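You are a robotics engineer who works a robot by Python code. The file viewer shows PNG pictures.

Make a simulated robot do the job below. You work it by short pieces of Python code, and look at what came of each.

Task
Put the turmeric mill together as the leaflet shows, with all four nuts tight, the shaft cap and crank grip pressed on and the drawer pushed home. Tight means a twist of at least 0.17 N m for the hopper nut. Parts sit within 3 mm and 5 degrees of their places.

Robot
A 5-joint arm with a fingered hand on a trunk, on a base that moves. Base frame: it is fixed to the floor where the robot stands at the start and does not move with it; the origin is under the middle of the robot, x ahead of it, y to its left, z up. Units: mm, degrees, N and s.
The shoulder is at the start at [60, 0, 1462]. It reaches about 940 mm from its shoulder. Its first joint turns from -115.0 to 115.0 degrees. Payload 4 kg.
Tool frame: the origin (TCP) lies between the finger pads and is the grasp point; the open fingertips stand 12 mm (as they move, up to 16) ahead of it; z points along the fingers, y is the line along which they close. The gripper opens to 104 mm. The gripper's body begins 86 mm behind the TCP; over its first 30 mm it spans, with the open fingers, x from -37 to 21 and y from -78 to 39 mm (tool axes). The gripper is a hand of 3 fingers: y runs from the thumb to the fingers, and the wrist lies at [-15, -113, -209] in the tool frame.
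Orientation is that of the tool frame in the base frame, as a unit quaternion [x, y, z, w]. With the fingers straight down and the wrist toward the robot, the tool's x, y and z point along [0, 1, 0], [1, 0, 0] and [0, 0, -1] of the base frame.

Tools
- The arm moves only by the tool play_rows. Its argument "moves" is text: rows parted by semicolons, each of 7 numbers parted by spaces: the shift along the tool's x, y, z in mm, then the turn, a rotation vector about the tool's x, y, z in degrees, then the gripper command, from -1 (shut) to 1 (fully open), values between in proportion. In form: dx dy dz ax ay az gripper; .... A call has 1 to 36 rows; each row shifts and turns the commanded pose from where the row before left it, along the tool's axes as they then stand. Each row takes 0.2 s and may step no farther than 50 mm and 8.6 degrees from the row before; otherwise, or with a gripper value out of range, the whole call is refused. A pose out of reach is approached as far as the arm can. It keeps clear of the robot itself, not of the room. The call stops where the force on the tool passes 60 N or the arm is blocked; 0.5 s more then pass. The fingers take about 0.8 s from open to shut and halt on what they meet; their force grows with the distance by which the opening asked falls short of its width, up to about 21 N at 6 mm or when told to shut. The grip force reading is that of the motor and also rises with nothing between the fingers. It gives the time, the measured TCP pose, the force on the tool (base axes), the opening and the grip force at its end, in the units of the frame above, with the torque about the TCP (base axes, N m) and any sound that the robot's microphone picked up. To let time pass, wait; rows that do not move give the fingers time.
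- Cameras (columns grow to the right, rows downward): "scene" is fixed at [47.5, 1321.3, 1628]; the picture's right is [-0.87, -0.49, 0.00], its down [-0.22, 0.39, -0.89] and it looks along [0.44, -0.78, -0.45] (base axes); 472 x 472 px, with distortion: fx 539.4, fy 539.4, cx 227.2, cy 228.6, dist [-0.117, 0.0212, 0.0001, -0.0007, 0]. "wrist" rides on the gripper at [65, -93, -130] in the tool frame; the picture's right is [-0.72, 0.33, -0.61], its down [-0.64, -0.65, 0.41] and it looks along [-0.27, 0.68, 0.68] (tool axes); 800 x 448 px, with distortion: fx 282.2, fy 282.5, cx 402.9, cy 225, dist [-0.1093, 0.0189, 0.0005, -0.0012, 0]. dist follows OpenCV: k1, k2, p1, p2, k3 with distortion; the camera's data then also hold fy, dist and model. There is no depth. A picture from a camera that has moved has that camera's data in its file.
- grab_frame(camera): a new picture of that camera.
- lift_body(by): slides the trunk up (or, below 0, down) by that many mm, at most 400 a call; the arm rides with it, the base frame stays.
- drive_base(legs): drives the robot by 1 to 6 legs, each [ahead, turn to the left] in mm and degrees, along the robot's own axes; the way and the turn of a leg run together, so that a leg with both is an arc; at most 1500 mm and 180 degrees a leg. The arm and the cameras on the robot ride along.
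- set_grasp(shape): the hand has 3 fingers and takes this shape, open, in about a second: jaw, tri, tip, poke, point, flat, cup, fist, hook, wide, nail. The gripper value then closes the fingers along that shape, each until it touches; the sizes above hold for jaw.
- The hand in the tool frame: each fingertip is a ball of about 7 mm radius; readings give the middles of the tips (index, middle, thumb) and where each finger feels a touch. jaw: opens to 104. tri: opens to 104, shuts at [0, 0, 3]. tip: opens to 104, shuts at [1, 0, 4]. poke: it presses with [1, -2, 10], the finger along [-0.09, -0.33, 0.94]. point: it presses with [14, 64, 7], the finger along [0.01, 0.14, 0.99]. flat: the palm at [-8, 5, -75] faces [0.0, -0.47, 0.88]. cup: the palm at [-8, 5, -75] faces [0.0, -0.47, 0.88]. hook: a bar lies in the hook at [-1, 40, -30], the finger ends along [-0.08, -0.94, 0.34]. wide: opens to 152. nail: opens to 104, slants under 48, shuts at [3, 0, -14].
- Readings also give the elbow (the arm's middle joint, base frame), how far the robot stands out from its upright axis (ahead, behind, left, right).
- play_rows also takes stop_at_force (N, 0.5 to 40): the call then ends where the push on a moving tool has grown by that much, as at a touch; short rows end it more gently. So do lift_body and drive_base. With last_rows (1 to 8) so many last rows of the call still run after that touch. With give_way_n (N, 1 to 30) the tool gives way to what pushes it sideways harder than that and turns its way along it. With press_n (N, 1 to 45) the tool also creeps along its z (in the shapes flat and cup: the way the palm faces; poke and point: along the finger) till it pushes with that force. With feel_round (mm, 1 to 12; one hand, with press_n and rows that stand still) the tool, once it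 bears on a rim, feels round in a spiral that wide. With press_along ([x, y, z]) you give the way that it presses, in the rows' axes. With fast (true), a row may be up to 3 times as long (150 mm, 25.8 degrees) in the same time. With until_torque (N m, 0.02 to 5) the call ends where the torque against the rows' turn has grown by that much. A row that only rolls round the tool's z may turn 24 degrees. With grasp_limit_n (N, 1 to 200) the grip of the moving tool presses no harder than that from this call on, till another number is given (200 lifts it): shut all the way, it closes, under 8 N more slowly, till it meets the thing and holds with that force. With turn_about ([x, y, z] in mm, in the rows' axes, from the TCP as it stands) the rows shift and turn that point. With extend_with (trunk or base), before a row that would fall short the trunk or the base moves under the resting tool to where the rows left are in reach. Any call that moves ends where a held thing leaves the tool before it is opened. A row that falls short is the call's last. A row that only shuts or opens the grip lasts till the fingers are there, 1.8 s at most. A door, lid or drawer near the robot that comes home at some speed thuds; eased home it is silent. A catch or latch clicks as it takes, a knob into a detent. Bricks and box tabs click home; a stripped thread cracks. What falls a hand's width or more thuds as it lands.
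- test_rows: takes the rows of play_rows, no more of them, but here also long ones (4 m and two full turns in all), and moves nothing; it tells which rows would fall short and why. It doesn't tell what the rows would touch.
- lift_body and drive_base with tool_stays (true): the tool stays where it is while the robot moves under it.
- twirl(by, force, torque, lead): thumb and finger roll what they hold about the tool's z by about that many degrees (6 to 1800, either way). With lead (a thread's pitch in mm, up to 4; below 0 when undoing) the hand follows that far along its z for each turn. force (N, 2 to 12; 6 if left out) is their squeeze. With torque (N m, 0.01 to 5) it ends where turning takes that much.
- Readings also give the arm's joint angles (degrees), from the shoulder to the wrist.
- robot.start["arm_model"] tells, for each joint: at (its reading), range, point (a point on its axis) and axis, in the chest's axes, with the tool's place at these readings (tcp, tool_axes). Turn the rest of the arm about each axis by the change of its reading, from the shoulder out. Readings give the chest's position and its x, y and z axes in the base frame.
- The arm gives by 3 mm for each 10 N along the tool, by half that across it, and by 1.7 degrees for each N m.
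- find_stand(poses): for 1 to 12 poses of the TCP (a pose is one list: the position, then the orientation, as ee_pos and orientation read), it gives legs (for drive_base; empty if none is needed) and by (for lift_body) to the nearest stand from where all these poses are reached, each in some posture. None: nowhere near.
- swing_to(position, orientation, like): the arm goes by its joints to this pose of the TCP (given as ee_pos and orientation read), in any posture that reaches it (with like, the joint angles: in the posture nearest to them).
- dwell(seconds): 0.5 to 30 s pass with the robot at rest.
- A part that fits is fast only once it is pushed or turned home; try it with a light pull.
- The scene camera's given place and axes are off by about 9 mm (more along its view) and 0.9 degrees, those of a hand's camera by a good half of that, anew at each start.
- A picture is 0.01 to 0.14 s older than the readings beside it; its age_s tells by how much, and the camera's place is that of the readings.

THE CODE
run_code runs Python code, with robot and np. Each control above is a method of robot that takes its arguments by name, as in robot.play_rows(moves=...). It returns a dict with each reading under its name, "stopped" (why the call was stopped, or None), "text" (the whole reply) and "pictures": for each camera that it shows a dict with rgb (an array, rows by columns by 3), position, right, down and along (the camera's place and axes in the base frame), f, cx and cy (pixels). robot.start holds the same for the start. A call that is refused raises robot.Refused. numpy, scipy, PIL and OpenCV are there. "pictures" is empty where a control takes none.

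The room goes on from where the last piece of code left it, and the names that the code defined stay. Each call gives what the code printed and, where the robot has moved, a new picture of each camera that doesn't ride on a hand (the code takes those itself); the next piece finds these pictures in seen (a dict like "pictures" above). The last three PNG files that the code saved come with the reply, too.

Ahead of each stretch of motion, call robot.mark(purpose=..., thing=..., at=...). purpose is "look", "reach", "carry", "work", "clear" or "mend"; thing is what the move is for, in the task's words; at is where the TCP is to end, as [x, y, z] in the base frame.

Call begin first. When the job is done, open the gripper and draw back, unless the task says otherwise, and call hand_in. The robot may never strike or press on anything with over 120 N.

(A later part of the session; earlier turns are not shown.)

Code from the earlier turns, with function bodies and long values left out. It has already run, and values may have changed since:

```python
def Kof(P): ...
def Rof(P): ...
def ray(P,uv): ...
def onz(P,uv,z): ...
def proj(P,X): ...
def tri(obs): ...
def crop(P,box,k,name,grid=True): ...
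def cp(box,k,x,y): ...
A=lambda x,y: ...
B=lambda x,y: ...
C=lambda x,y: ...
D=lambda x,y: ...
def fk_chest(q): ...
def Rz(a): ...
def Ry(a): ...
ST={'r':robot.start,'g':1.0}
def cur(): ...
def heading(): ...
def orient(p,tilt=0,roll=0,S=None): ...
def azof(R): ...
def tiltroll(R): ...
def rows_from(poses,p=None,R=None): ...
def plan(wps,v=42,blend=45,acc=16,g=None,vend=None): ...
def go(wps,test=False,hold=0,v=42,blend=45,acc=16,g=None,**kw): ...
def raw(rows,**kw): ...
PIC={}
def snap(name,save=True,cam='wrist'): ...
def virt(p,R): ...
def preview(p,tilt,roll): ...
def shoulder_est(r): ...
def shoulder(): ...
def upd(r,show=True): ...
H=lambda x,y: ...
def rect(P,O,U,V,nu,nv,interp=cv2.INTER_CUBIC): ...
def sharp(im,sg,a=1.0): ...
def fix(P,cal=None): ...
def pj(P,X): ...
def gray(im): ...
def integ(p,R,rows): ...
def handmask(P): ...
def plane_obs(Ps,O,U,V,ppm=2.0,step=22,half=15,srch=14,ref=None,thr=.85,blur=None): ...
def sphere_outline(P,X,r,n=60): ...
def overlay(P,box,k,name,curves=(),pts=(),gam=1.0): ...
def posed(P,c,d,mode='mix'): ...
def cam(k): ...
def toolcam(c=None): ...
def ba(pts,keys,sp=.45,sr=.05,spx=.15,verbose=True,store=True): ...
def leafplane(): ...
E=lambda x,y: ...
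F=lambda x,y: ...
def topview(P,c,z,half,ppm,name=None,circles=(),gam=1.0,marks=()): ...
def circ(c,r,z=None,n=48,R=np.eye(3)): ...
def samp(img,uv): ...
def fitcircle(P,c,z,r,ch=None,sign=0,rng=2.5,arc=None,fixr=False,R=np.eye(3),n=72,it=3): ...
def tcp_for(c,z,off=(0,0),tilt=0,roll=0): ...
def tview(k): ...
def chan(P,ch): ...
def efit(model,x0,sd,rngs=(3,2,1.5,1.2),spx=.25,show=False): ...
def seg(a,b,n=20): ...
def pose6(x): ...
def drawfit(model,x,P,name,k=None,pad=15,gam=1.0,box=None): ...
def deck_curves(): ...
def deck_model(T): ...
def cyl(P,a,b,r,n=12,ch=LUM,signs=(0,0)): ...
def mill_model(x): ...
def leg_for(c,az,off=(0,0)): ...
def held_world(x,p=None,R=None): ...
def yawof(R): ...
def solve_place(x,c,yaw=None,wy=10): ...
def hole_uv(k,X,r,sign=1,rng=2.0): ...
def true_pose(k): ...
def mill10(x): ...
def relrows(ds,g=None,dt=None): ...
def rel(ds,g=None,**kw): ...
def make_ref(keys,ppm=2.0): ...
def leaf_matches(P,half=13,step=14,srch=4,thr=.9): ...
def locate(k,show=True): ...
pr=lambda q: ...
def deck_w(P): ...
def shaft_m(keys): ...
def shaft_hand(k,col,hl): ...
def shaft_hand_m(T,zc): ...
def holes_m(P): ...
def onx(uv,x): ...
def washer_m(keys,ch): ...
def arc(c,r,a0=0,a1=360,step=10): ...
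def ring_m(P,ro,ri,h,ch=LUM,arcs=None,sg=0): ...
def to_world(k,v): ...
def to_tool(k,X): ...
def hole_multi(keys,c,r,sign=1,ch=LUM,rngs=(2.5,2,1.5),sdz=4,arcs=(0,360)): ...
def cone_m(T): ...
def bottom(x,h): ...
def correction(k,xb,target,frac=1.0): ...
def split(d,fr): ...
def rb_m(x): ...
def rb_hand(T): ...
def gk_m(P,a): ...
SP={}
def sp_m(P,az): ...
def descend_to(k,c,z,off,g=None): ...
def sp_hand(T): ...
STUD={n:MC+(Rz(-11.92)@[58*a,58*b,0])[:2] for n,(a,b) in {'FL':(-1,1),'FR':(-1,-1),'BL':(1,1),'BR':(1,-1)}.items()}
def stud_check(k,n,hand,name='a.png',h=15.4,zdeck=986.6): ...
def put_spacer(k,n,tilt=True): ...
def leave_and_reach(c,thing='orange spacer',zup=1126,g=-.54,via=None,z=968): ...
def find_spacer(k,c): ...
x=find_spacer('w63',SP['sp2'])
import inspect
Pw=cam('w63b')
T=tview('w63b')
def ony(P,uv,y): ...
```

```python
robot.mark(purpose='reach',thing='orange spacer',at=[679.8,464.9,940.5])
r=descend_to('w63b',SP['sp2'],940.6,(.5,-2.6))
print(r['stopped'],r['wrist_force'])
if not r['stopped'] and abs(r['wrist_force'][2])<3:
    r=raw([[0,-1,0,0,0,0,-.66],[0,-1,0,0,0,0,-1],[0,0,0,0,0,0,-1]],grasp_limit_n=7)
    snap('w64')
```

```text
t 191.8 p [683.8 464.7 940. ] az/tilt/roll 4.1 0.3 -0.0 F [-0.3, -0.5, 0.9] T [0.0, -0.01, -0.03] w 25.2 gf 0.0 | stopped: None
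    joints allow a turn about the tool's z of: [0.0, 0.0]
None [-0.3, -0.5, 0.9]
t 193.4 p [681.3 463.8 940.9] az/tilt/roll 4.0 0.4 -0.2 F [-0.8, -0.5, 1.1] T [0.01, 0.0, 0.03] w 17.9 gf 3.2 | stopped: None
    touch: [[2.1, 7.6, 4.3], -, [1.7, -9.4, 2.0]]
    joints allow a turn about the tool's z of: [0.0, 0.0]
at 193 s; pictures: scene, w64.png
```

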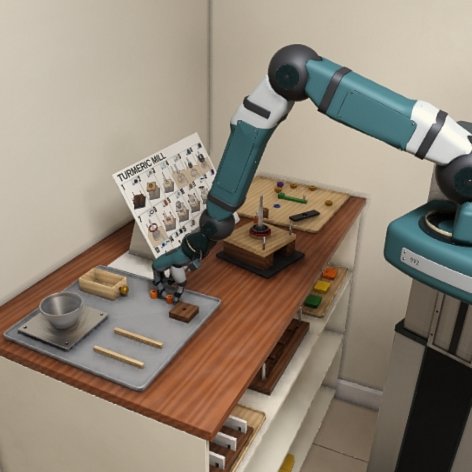

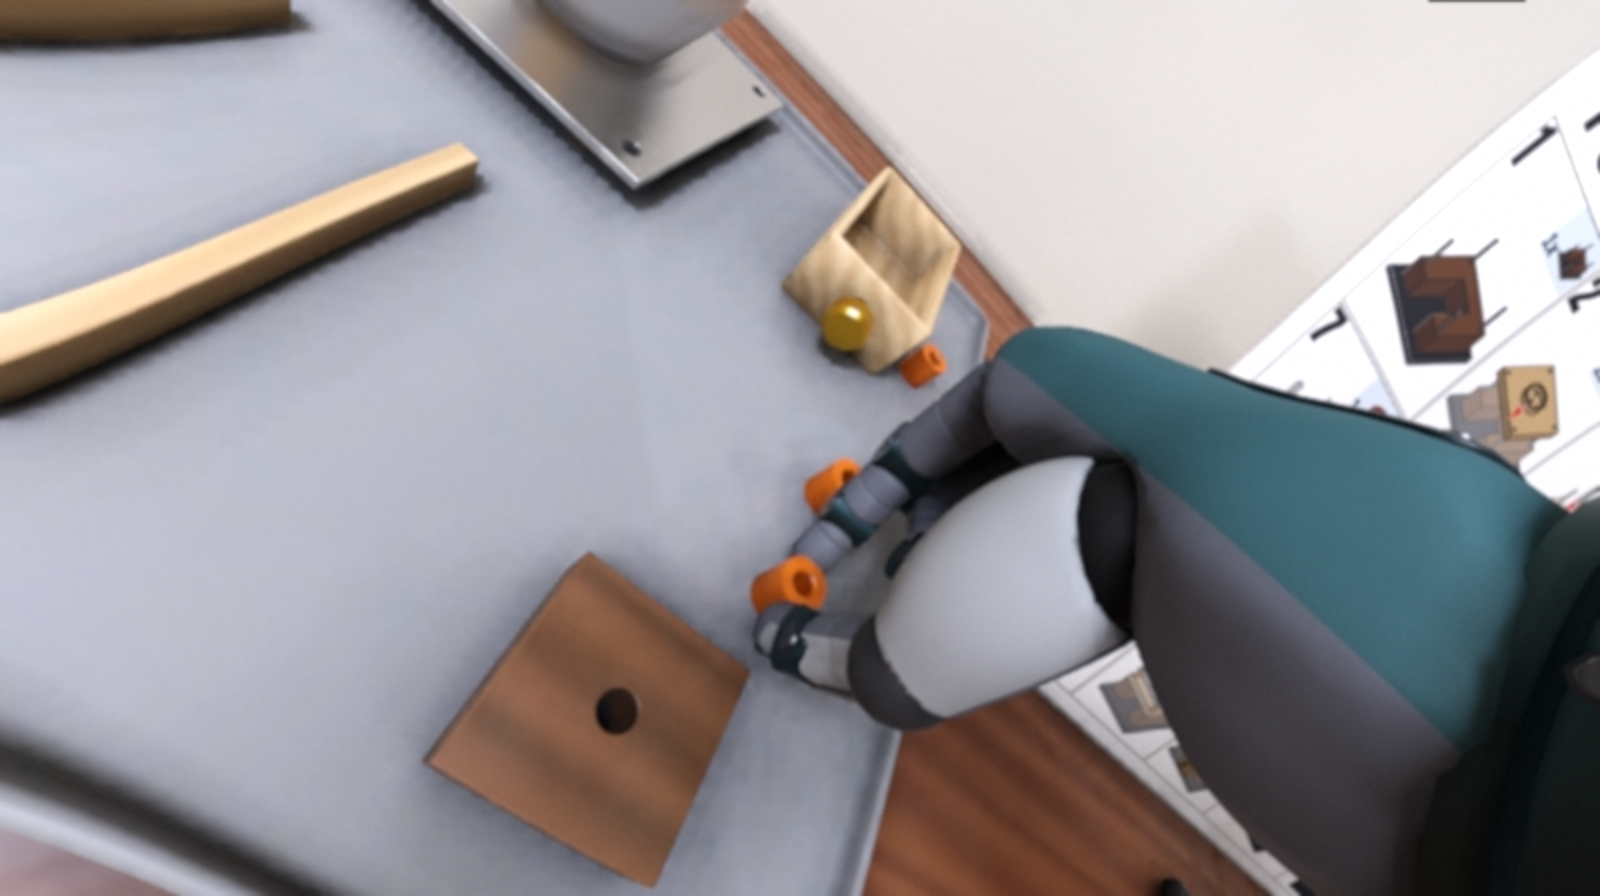

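```python
SHd=efit(sp_hand(tview('w64')),[-1.2,1.6,1.0,0,0],[3,3,.1,3,2],rngs=(2,1.5),show=True); print(SHd)
drawfit(sp_hand(tview('w64')),SHd,PIC['w64'],'a.png')
n='FR'
b=bottom(SHd,15.4); v,e=solve_place([*b,SHd[3]*.7,SHd[4]*.7,0],np.array([*STUD[n],1027.5])); print(b,v,e)
p,_=cur()
W=[(p[0],p[1],p[2]+40),(590,340,1090),(v[0]-12,v[1]+90,1112,v[3],v[4]),(v[0],v[1],1080,v[3],v[4]),tuple(v)]
print(go(W,v=44,acc=12,blend=35,hold=1,test=True))
```

```text
fit [-1.31, 1.71, 1.03, -2.34, 0.89] sd [0.12, 0.08, 0.1, 0.41, 0.84] med 0.21 n 47/47
[-1.31  1.71  1.03 -2.34  0.89]
[ -1.55   1.08 -14.36] [ 534.67  103.99 1041.84    0.65    2.68] [-0. -0.  0.]
17 rows: every row is in reach
fingertips at the last pose, as now bent (base frame): [[545.0, 98.0, 1039.0], [525.0, 100.0, 1096.0], [523.0, 114.0, 1040.0]]
None
at 193 s; pictures: scene, a.png
```

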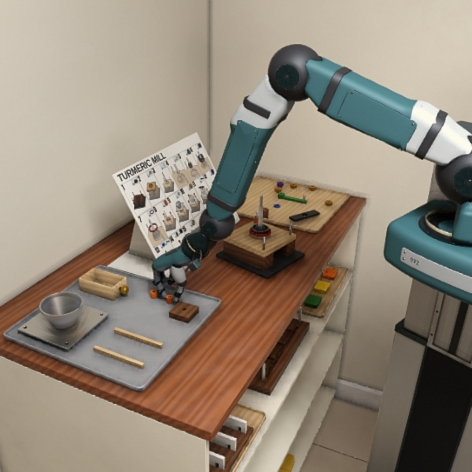

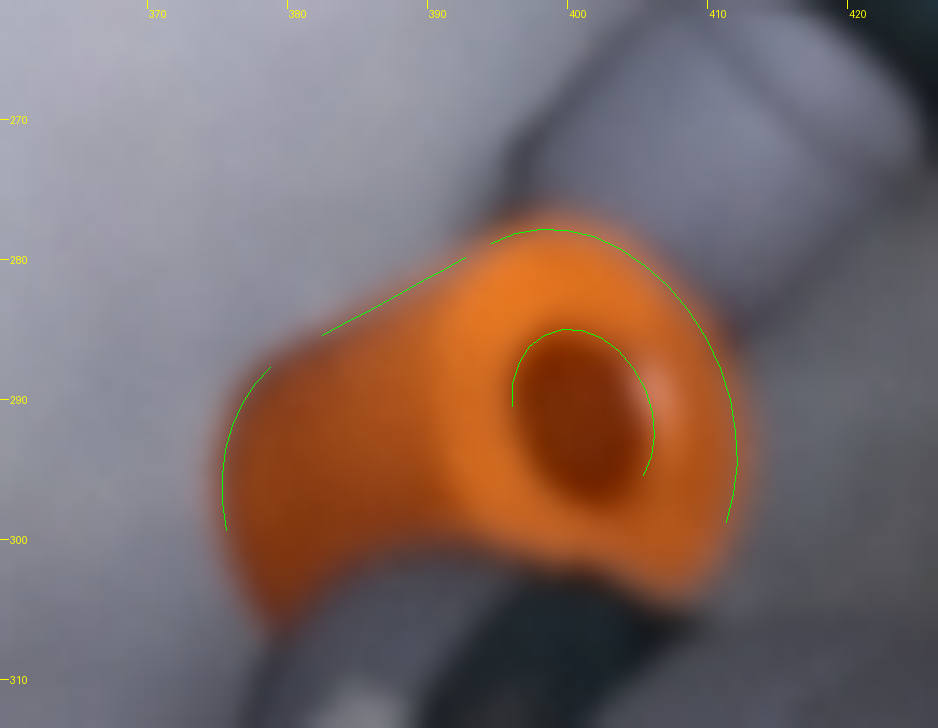

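```python
SHd[3:5]=[-1,0]
b=bottom(SHd,15.4); v,e=solve_place([*b,SHd[3]*.7,SHd[4]*.7,0],np.array([*STUD[n],1027.5])); print(v)
robot.mark(purpose='carry',thing='orange spacer',at=[v[0],v[1],1000.5])
W=[(p[0],p[1],p[2]+50),(575,340,1070),(v[0]-12,v[1]+85,1095,v[3],v[4]),(v[0],v[1],1076,v[3],v[4]),tuple(v)]
r=go(W,v=44,acc=12,blend=35,hold=1)
snap('w65'); locate('w65')
SHd=efit(sp_hand(tview('w65')),SHd,[3,3,.1,3,2],rngs=(2,1.5),show=True)
stud_check('w65',n,sp_hand(tview('w65'))(SHd))
```

```text
[ 534.57  103.95 1041.85    0.01    1.16]
t 197.3 p [ 534.9  105.7 1042.5] az/tilt/roll -36.9 -0.1 1.1 F [-0.6, -1.0, 0.0] T [0.0, 0.0, 0.01] w 12.4 gf 3.4 | stopped: None
    touch: [[2.8, 8.0, 4.1], -, [2.9, -8.6, 2.4]]
    joints allow a turn about the tool's z of: [0.0, 0.0]
leaflet 109 med 0.03 d [-0.21, -0.36, 0.29, 0.0, 0.0, -0.04] TCP [ 533.95  104.76 1042.06]
fit [-1.81, 3.14, 1.05, -0.05, 1.8] sd [0.13, 0.08, 0.1, 0.42, 0.86] med 0.23 n 45/47
at 197 s; pictures: scene, w65.png, a.png
```

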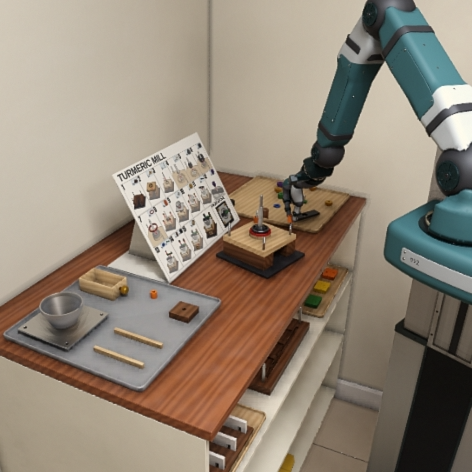

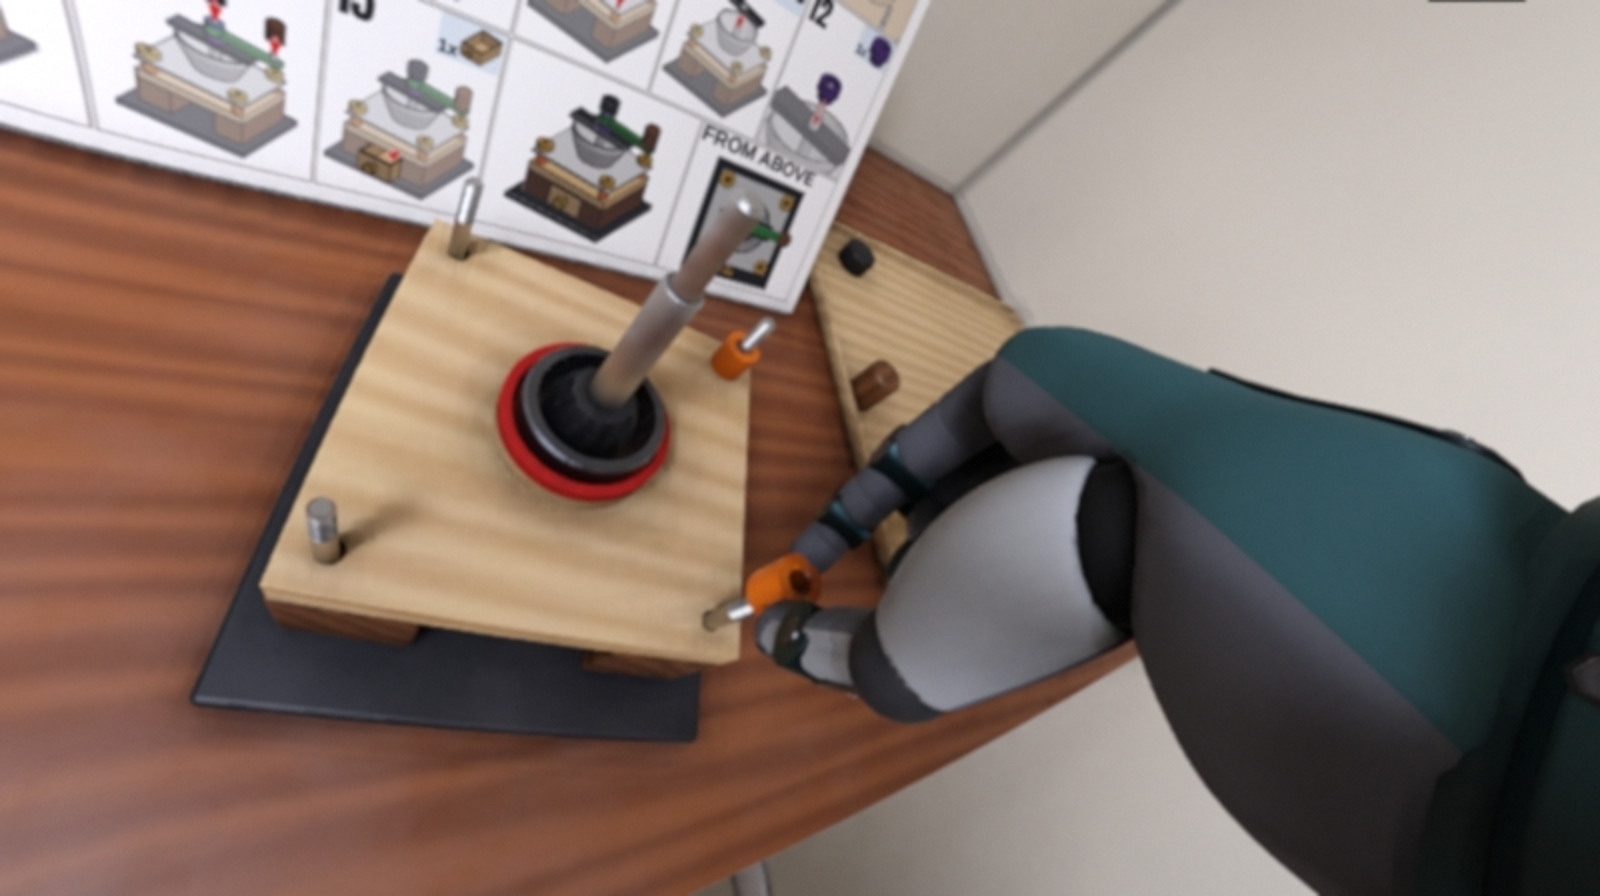

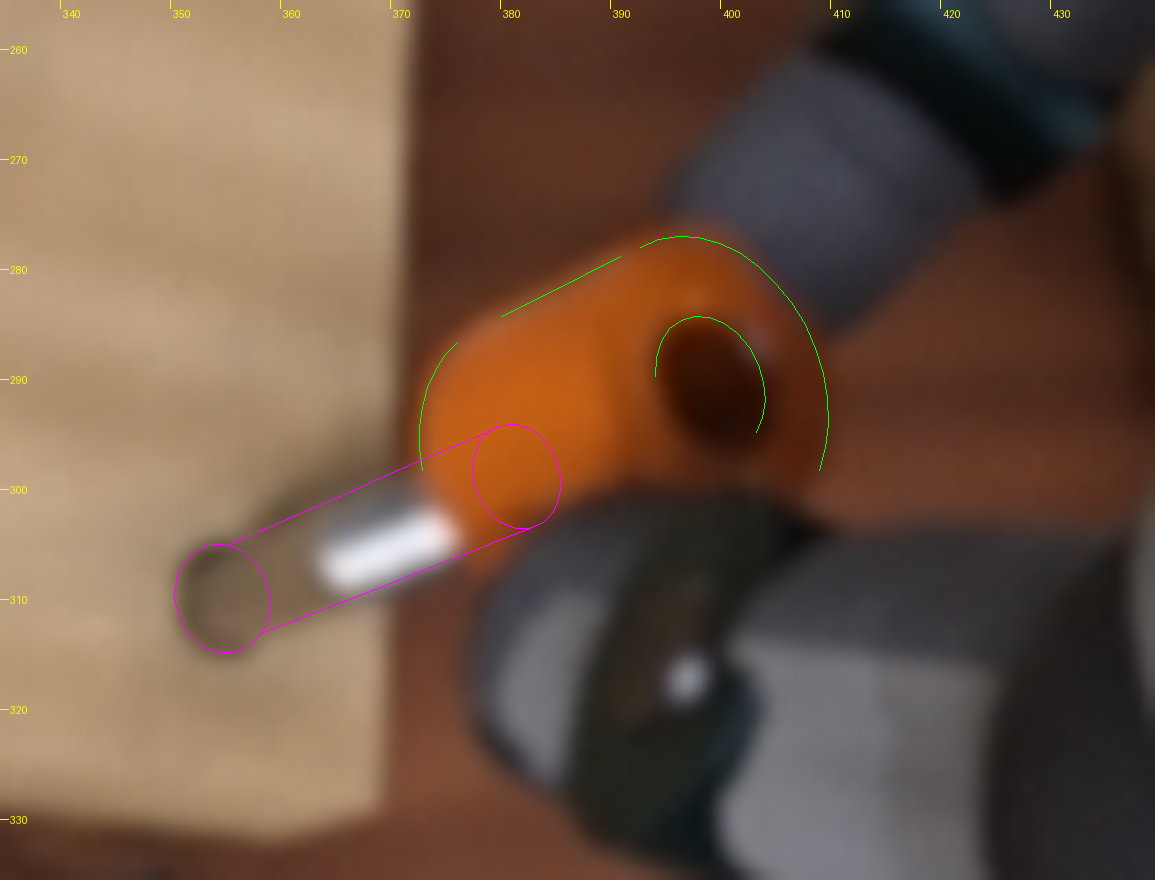

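```python
r=put_spacer('w65','FR')
snap('w66')
```

```text
corr [ 0.26 -2.43 -3.67  1.26 -1.19]
t 200.8 p [ 533.5  102.4 1001.9] az/tilt/roll -36.7 1.2 0.2 F [-2.1, 0.8, 0.1] T [-0.02, 0.0, -0.02] w 10.5 gf 4.5 | stopped: stopped in row 15: the force on the tool changed by as much as was asked; the commanded pose now lies on the row's line, as far along as the tool got
    touch: [[3.1, 5.2, 3.8], -, [3.0, -8.4, 2.6]]
    joints allow a turn about the tool's z of: [0.0, 0.0]
    stopped in row 15: the force on the tool changed by as much as was asked; the commanded pose now lies on the row's line, as far along as the tool got
bottom z 987.5561227649005
at 201 s; pictures: scene, w66.png
```

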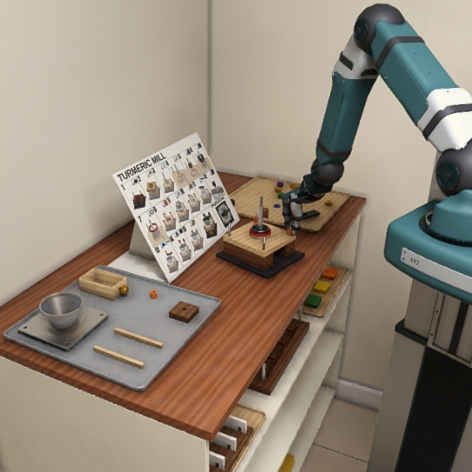

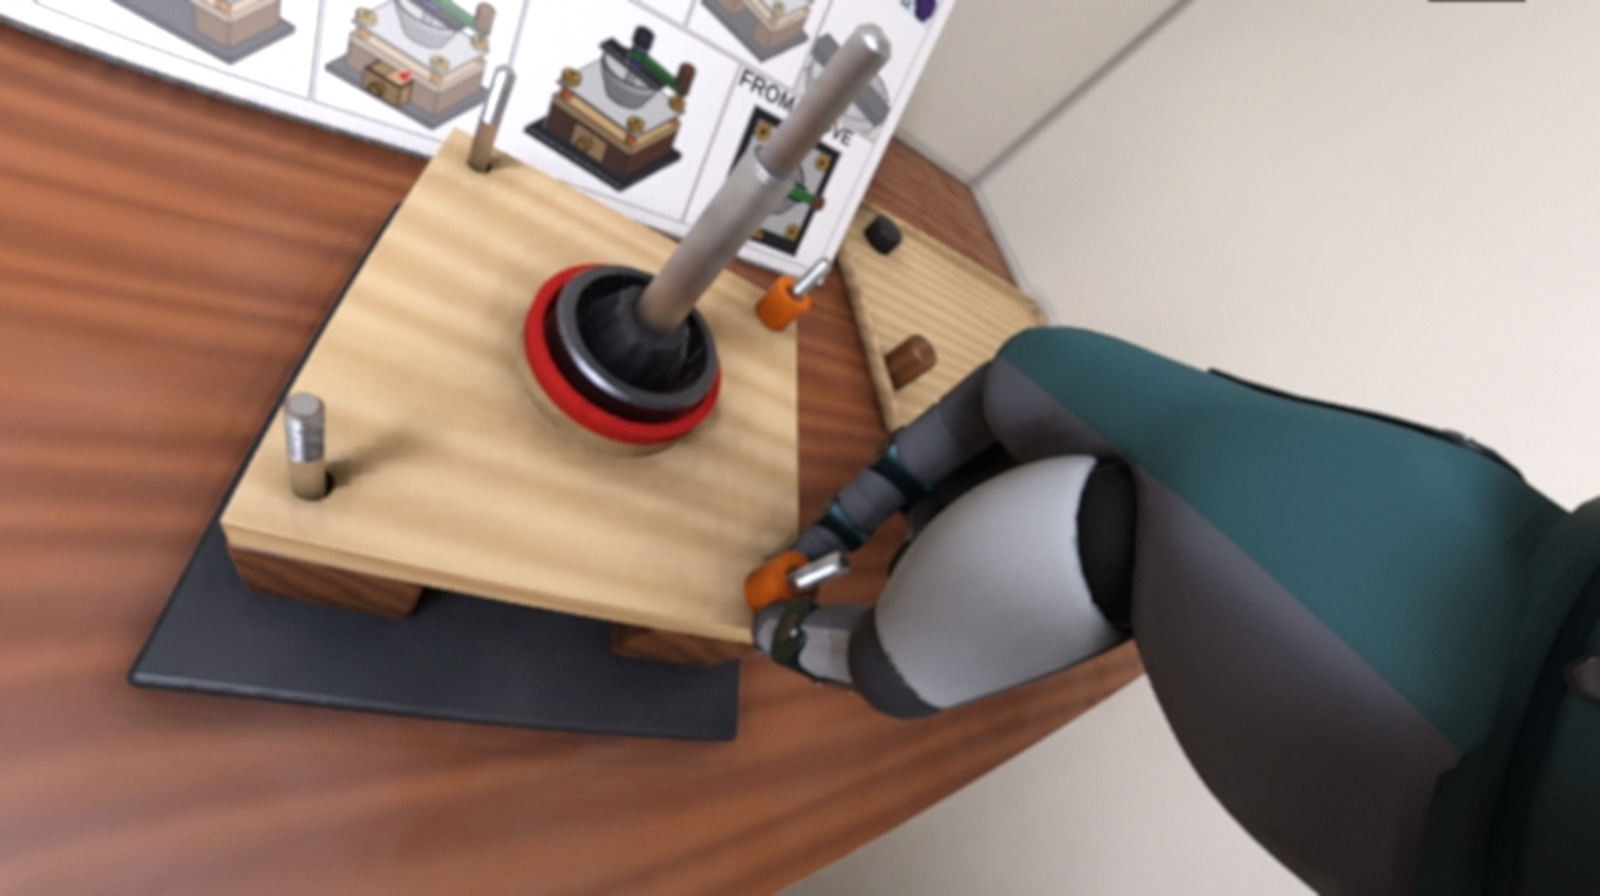

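```python
r=leave_and_reach(SP['sp1'],zup=1085,via=[(530,200,1098),(640,380,1080)])
snap('w67'); x=find_spacer('w67',SP['sp1']); SP['sp1']=np.array(x[:3])
drawfit(sp_m(cam('w67'),None),x,PIC['w67'],'a.png')
```

```text
t 202.3 p [ 534.   102.3 1001.8] az/tilt/roll -37.0 1.2 0.1 F [0.3, -1.0, -0.6] T [-0.04, -0.02, -0.02] w 22.8 gf 0.2 | stopped: None
    joints allow a turn about the tool's z of: [0.0, 0.0]
t 205.9 p [726.6 469.3 967.3] az/tilt/roll 3.8 0.0 -0.0 F [0.4, -0.3, -0.4] T [0.03, 0.03, 0.04] w 22.8 gf 0.0 | stopped: None
    joints allow a turn about the tool's z of: [0.0, 0.0]
leaflet 46 med 0.08 d [0.28, -0.58, -0.73, 0.02, 0.09, 0.02] TCP [726.29 467.63 966.35]
fit [724.49, 467.95, 941.4, 7.75, 3.55, 15.37] sd [0.06, 0.06, 0.05, 0.04, 0.06, 0.09] med 0.24 n 60/67
at 206 s; pictures: scene, w67.png, a.png
```

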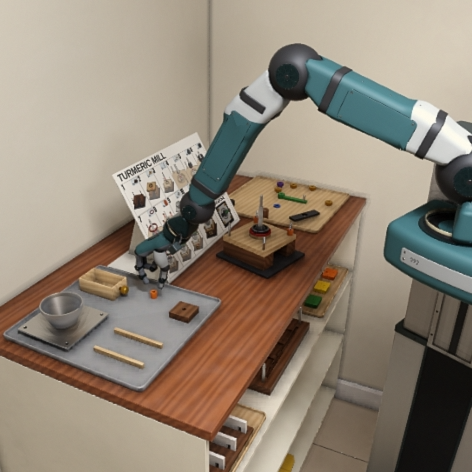

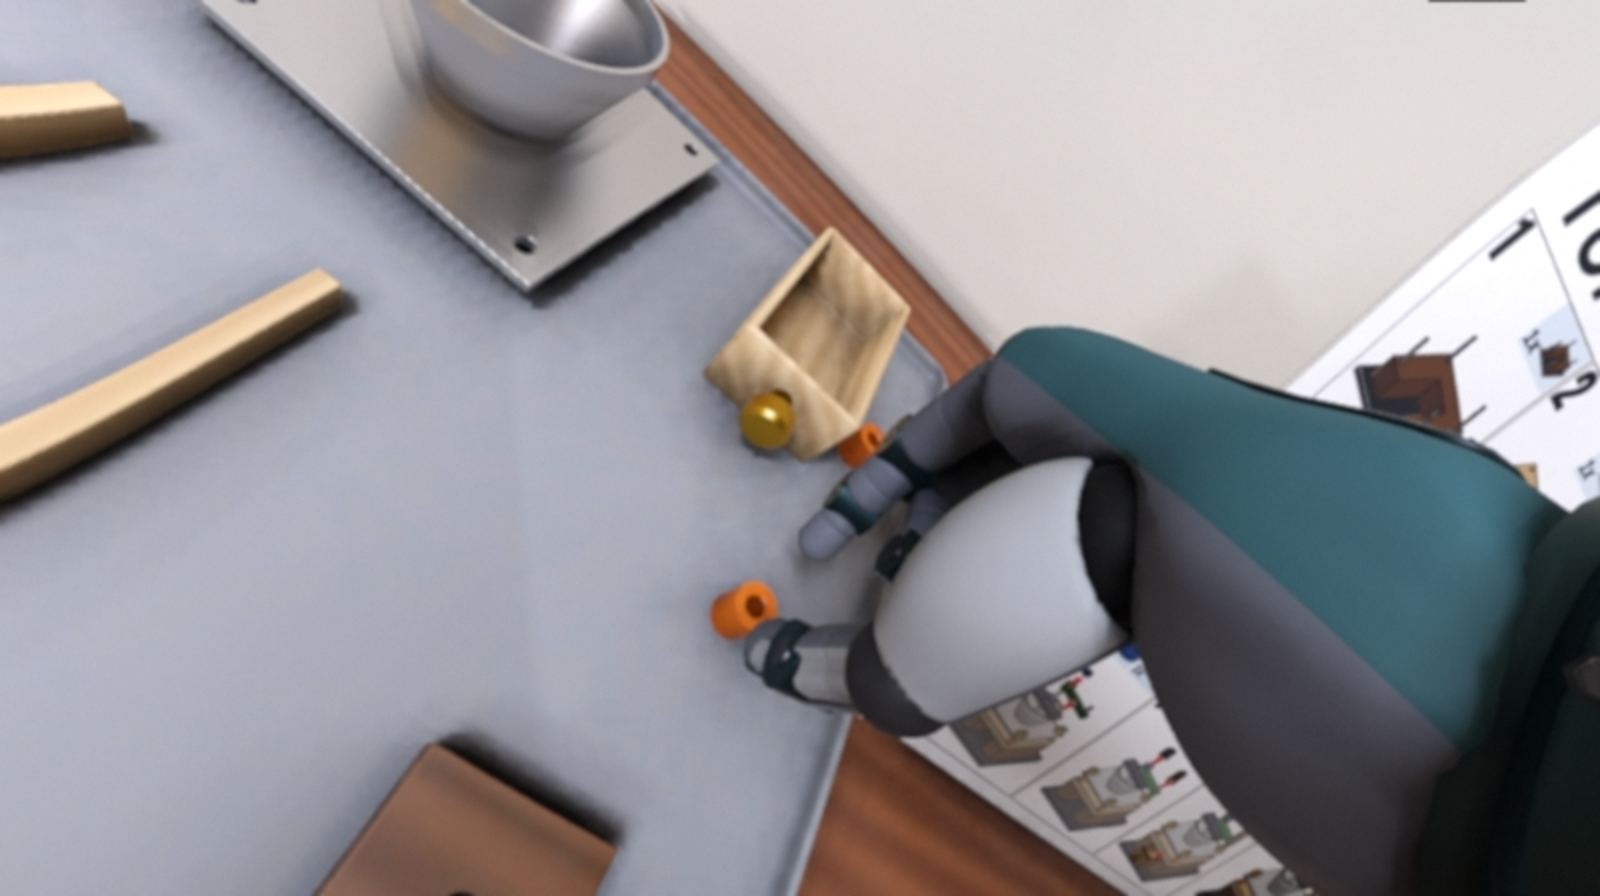

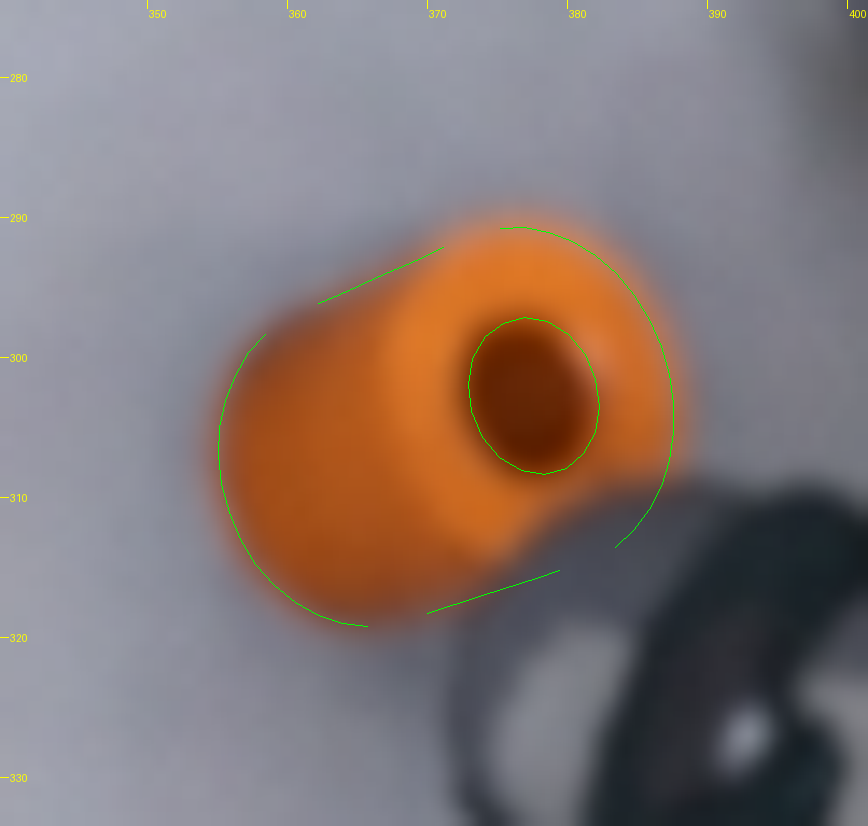

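```python
def pick_spacer(k,c,k2,off=(0.,-.6)):
    robot.mark(purpose='reach',thing='orange spacer',at=[c[0],c[1],940.3])
    r=descend_to(k,c,940.3,off)
    assert not r['stopped'] and abs(r['wrist_force'][2])<3
    r=raw([[0,0,0,0,0,0,-1]]*2,grasp_limit_n=7)
    snap(k2,save=False)
    x=efit(sp_hand(tview(k2)),[-1.2,.6,1.0,0,0],[3,3,.1,3,2],rngs=(2,1.5),show=True)
    return r,x
r,SHd=pick_spacer('w67',SP['sp1'],'w68')
n='BL'
if abs(SHd[1])<2.2 and 'touch' in r['text']:
    SHd[3:5]=[-.5,0]
    b=bottom(SHd,15.4); v,e=solve_place([*b,SHd[3]*.7,SHd[4]*.7,0],np.array([*STUD[n],1027.5])); print(v)
    robot.mark(purpose='carry',thing='orange spacer',at=[v[0],v[1],1000.5]); p,_=cur()
    W=[(p[0]-3,p[1],p[2]+55),(690,370,1070),(v[0]+3,v[1]+45,1085,v[3],v[4]),(v[0],v[1],1066,v[3],v[4]),tuple(v)]
    r=go(W,v=44,acc=12,blend=35,hold=1)
    snap('w69'); locate('w69')
    SHd=efit(sp_hand(tview('w69')),SHd,[3,3,.1,3,2],rngs=(2,1.5),show=True)
    stud_check('w69',n,sp_hand(tview('w69'))(SHd))
```

```text
t 207.2 p [724.7 468.8 940.6] az/tilt/roll 3.7 -0.1 -0.4 F [1.2, -0.1, -1.5] T [0.01, 0.0, -0.02] w 22.8 gf 0.1 | stopped: None
    joints allow a turn about the tool's z of: [0.0, 0.0]
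t 208.7 p [724.7 468.7 940.5] az/tilt/roll 3.7 -0.1 -0.4 F [0.5, 1.0, 0.1] T [-0.01, 0.02, 0.03] w 11.4 gf 6.8 | stopped: None
    mean force: [0.04, -0.04, 0.18]
    touch: [[-0.6, 8.1, 3.7], -, [1.5, -7.1, 2.3]]
    joints allow a turn about the tool's z of: [0.0, 0.0]
fit [-0.97, 0.39, 1.01, -1.89, 1.09] sd [0.13, 0.09, 0.1, 0.47, 0.86] med 0.22 n 47/47
[ 672.74  194.88 1041.89    0.      0.58]
t 211.8 p [ 673.5  194.6 1042.2] az/tilt/roll -22.0 -0.1 0.4 F [0.8, 0.6, 0.7] T [0.01, 0.01, -0.01] w 11.3 gf 7.2 | stopped: None
    touch: [[0.2, 8.0, 4.7], -, [1.6, -7.8, 3.5]]
    joints allow a turn about the tool's z of: [0.0, 0.0]
leaflet 272 med 0.04 d [-0.05, -0.88, 0.5, -0.05, -0.05, -0.03] TCP [ 673.61  194.16 1042.95]
fit [-1.37, 0.55, 1.01, 0.73, 1.07] sd [0.11, 0.08, 0.1, 0.44, 0.9] med 0.22 n 45/47
at 212 s; pictures: scene, w69.png, a.png
```

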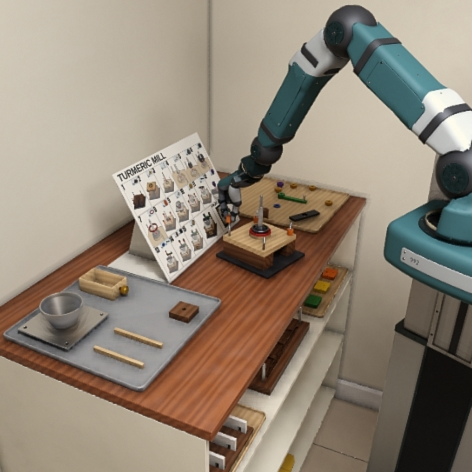

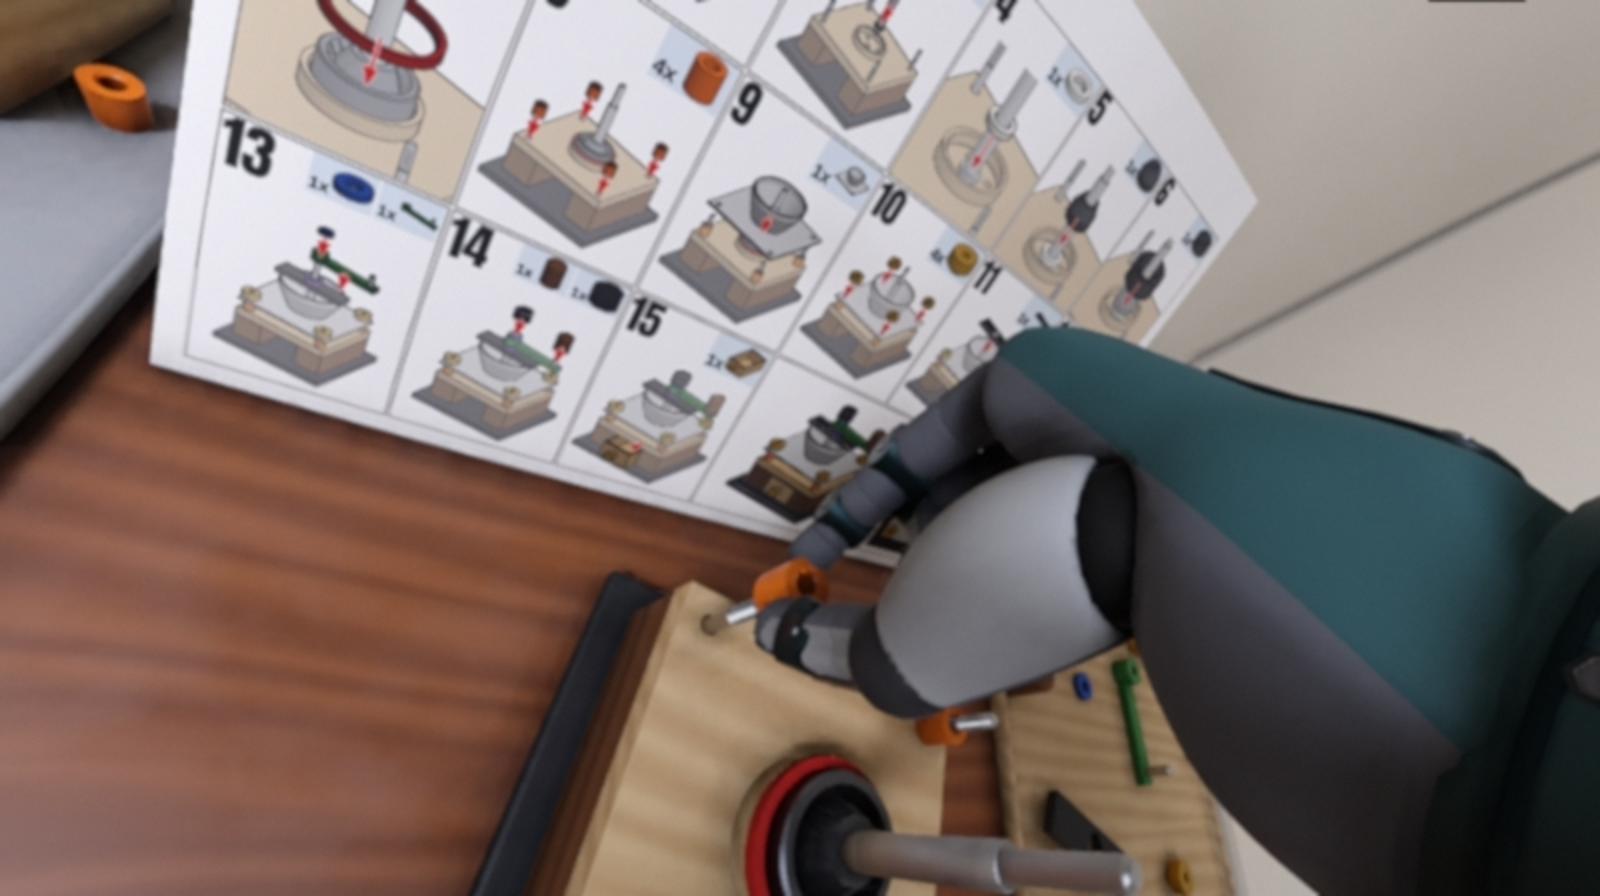

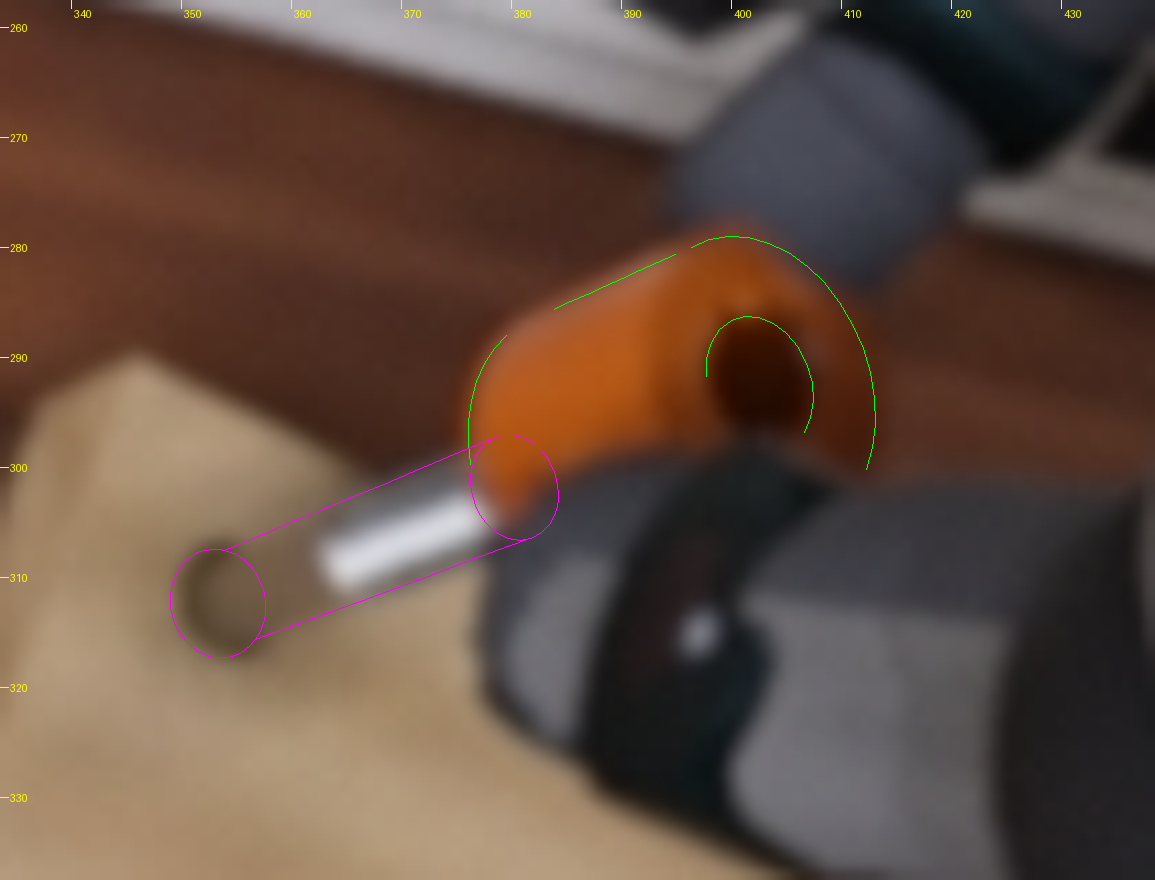

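```python
r=put_spacer('w69','BL')
snap('w70'); locate('w70')
m=lambda x: sum([sp_m(cam(k),None)(x)[:3] for k in ('w63b','w70','w69')],[])
x=efit(m,[828.6,459.2,941.4,7.85,3.6,15.4],[3,3,1,.1,.1,.1],rngs=(4,3,2,1.5),show=True)
drawfit(sp_m(cam('w63b'),None),x,PIC['w63b'],'a.png',pad=30); drawfit(sp_m(cam('w70'),None),x,PIC['w70'],'b.png',pad=30)
```

```text
corr [-0.49  0.3  -4.53  0.74 -1.33]
t 215.3 p [ 672.2  194.5 1002.2] az/tilt/roll -22.0 0.8 -0.8 F [-0.3, 0.8, 1.3] T [0.0, -0.02, -0.04] w 11.4 gf 7.0 | stopped: stopped in row 15: the force on the tool changed by as much as was asked; the commanded pose now lies on the row's line, as far along as the tool got
    touch: [[-0.2, 7.6, 4.2], -, [0.6, -8.2, 3.2]]
    joints allow a turn about the tool's z of: [0.0, 0.0]
    stopped in row 15: the force on the tool changed by as much as was asked; the commanded pose now lies on the row's line, as far along as the tool got
bottom z 987.80996420348
leaflet 228 med 0.04 d [0.99, -0.36, 0.18, 0.04, -0.04, -0.01] TCP [ 673.2   194.72 1001.46]
fit [827.68, 456.9, 941.11, 8.03, 3.53, 15.28] sd [0.09, 0.06, 0.08, 0.04, 0.06, 0.08] med 0.22 n 115/153
at 215 s; pictures: scene, w70.png, a.png, b.png
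```

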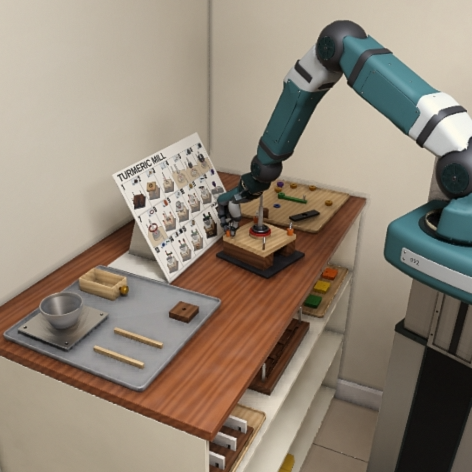

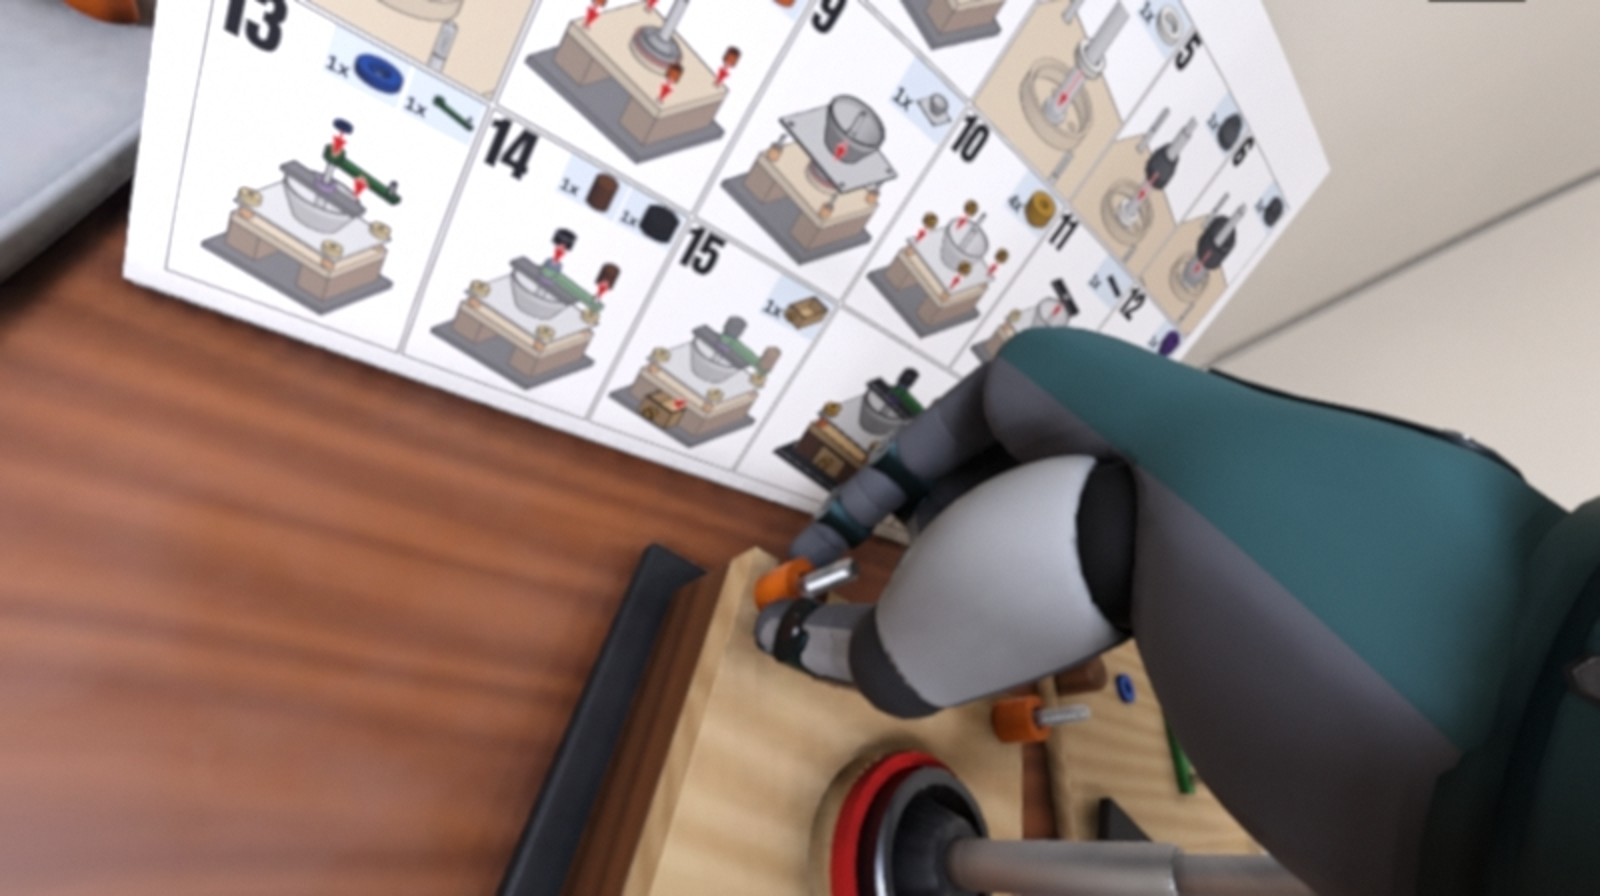

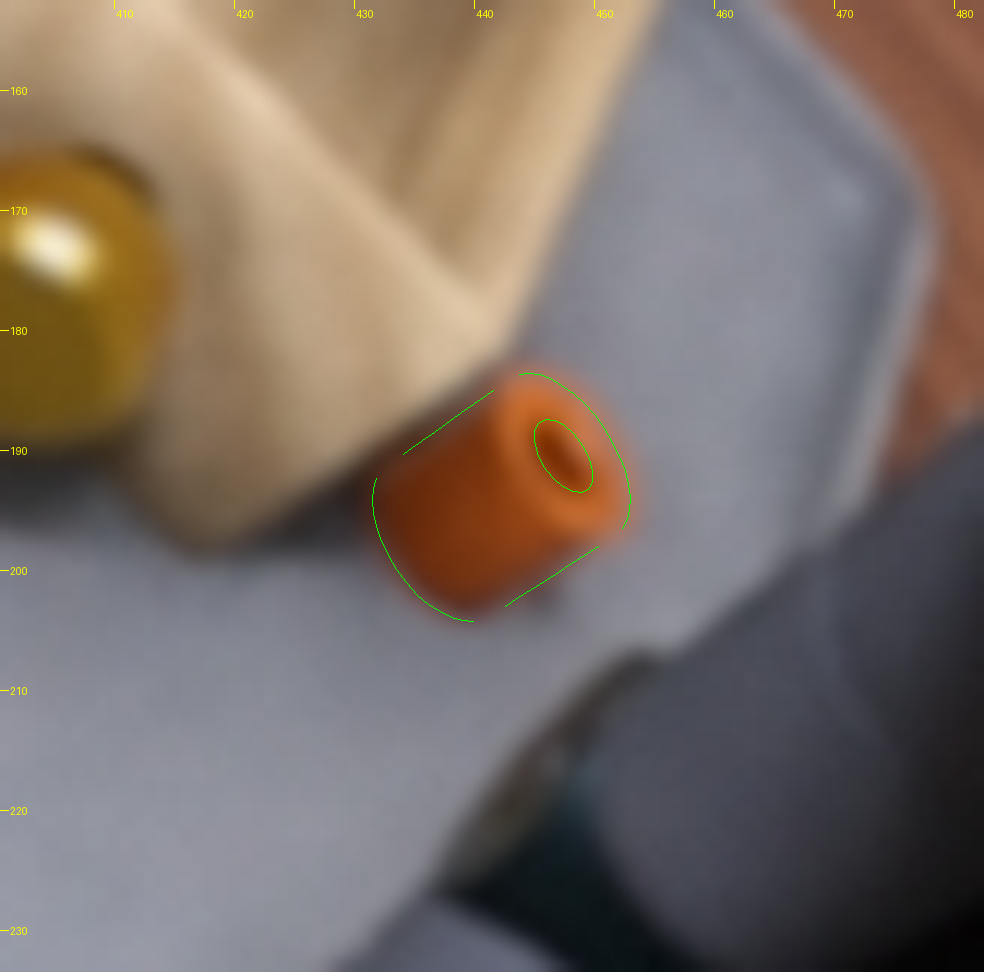

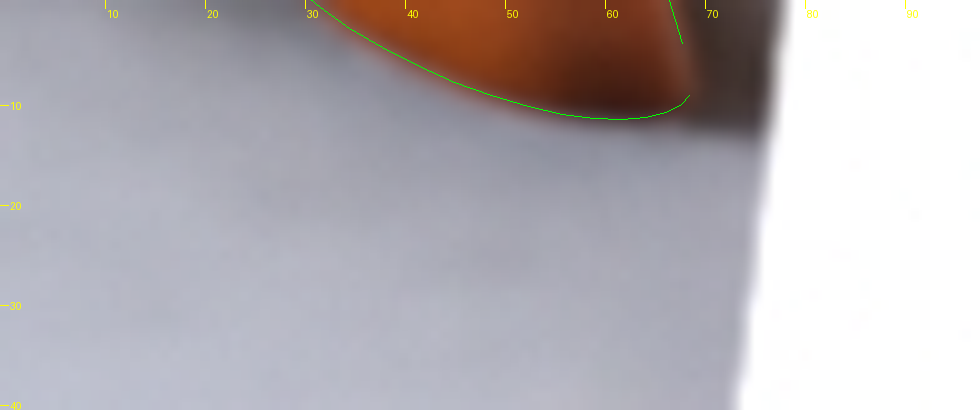

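```python
SP['sp4']=np.array([827.68,456.9,941.3])
# leaflet's left edge
A_,B_,C_=np.array([730,395,924.]),np.array([755,-25,927.]),np.array([878,404,1186.]); nn=np.cross(B_-A_,C_-A_); nn/=np.linalg.norm(nn)
def onplane(P,uv,p0,nn):
    d=np.array(ray(P,uv)).reshape(-1)[-3:]; o=P['position']; return o+d*((p0-o)@nn)/(d@nn)
print(onplane(cam('w63b'),H(1518,85),A_,nn),onplane(cam('w63b'),H(1205,362),A_,nn),onplane(cam('w69'),H(152,362),A_,nn),onplane(cam('w69'),H(192,0),A_,nn))
```

```text
[ 877.63  405.21 1185.46] [ 808.5   400.55 1063.04] [730.53 395.89 925.03] [ 788.66  399.88 1027.97]
at 215 s; pictures: none, as the robot has not moved
```

```python
robot.mark(purpose='clear',thing='orange spacer',at=[*cur()[0][:2],1045])
r=rel([(0,0,0,0,0,-.54),(0,0,.5,0,0,-.54)])
p,_=cur(); t=tcp_for(SP['sp4'],979,(0,-.6))
robot.mark(purpose='reach',thing='orange spacer',at=[t[0],t[1],940.3])
W=[(p[0],p[1],p[2]+45),(p[0]+2,p[1]+14,1080),(700,450,1060),(t[0]-12,t[1]+3,1015),tuple(t)]
r=go(W,v=46,acc=13,blend=35)
snap('w71'); x=find_spacer('w71',SP['sp4'])
drawfit(sp_m(cam('w71'),None),x,PIC['w71'],'a.png',pad=30)
```

```text
t 216.8 p [ 672.4  194.4 1002.6] az/tilt/roll -22.0 0.8 -0.8 F [-0.6, 0.5, 0.1] T [0.01, 0.0, 0.01] w 23.6 gf 0.1 | stopped: None
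    joints allow a turn about the tool's z of: [0.0, 0.0]
t 220.0 p [827.8 457.4 979.8] az/tilt/roll 2.6 -0.1 -0.4 F [0.7, -0.2, 0.2] T [0.02, -0.03, 0.03] w 23.6 gf 0.2 | stopped: None
    joints allow a turn about the tool's z of: [0.0, 0.0]
leaflet not seen
fit [826.61, 457.41, 941.4, 7.84, 3.52, 15.38] sd [0.06, 0.05, 0.05, 0.04, 0.06, 0.09] med 0.22 n 60/67
at 220 s; pictures: scene, w71.png, a.png
```

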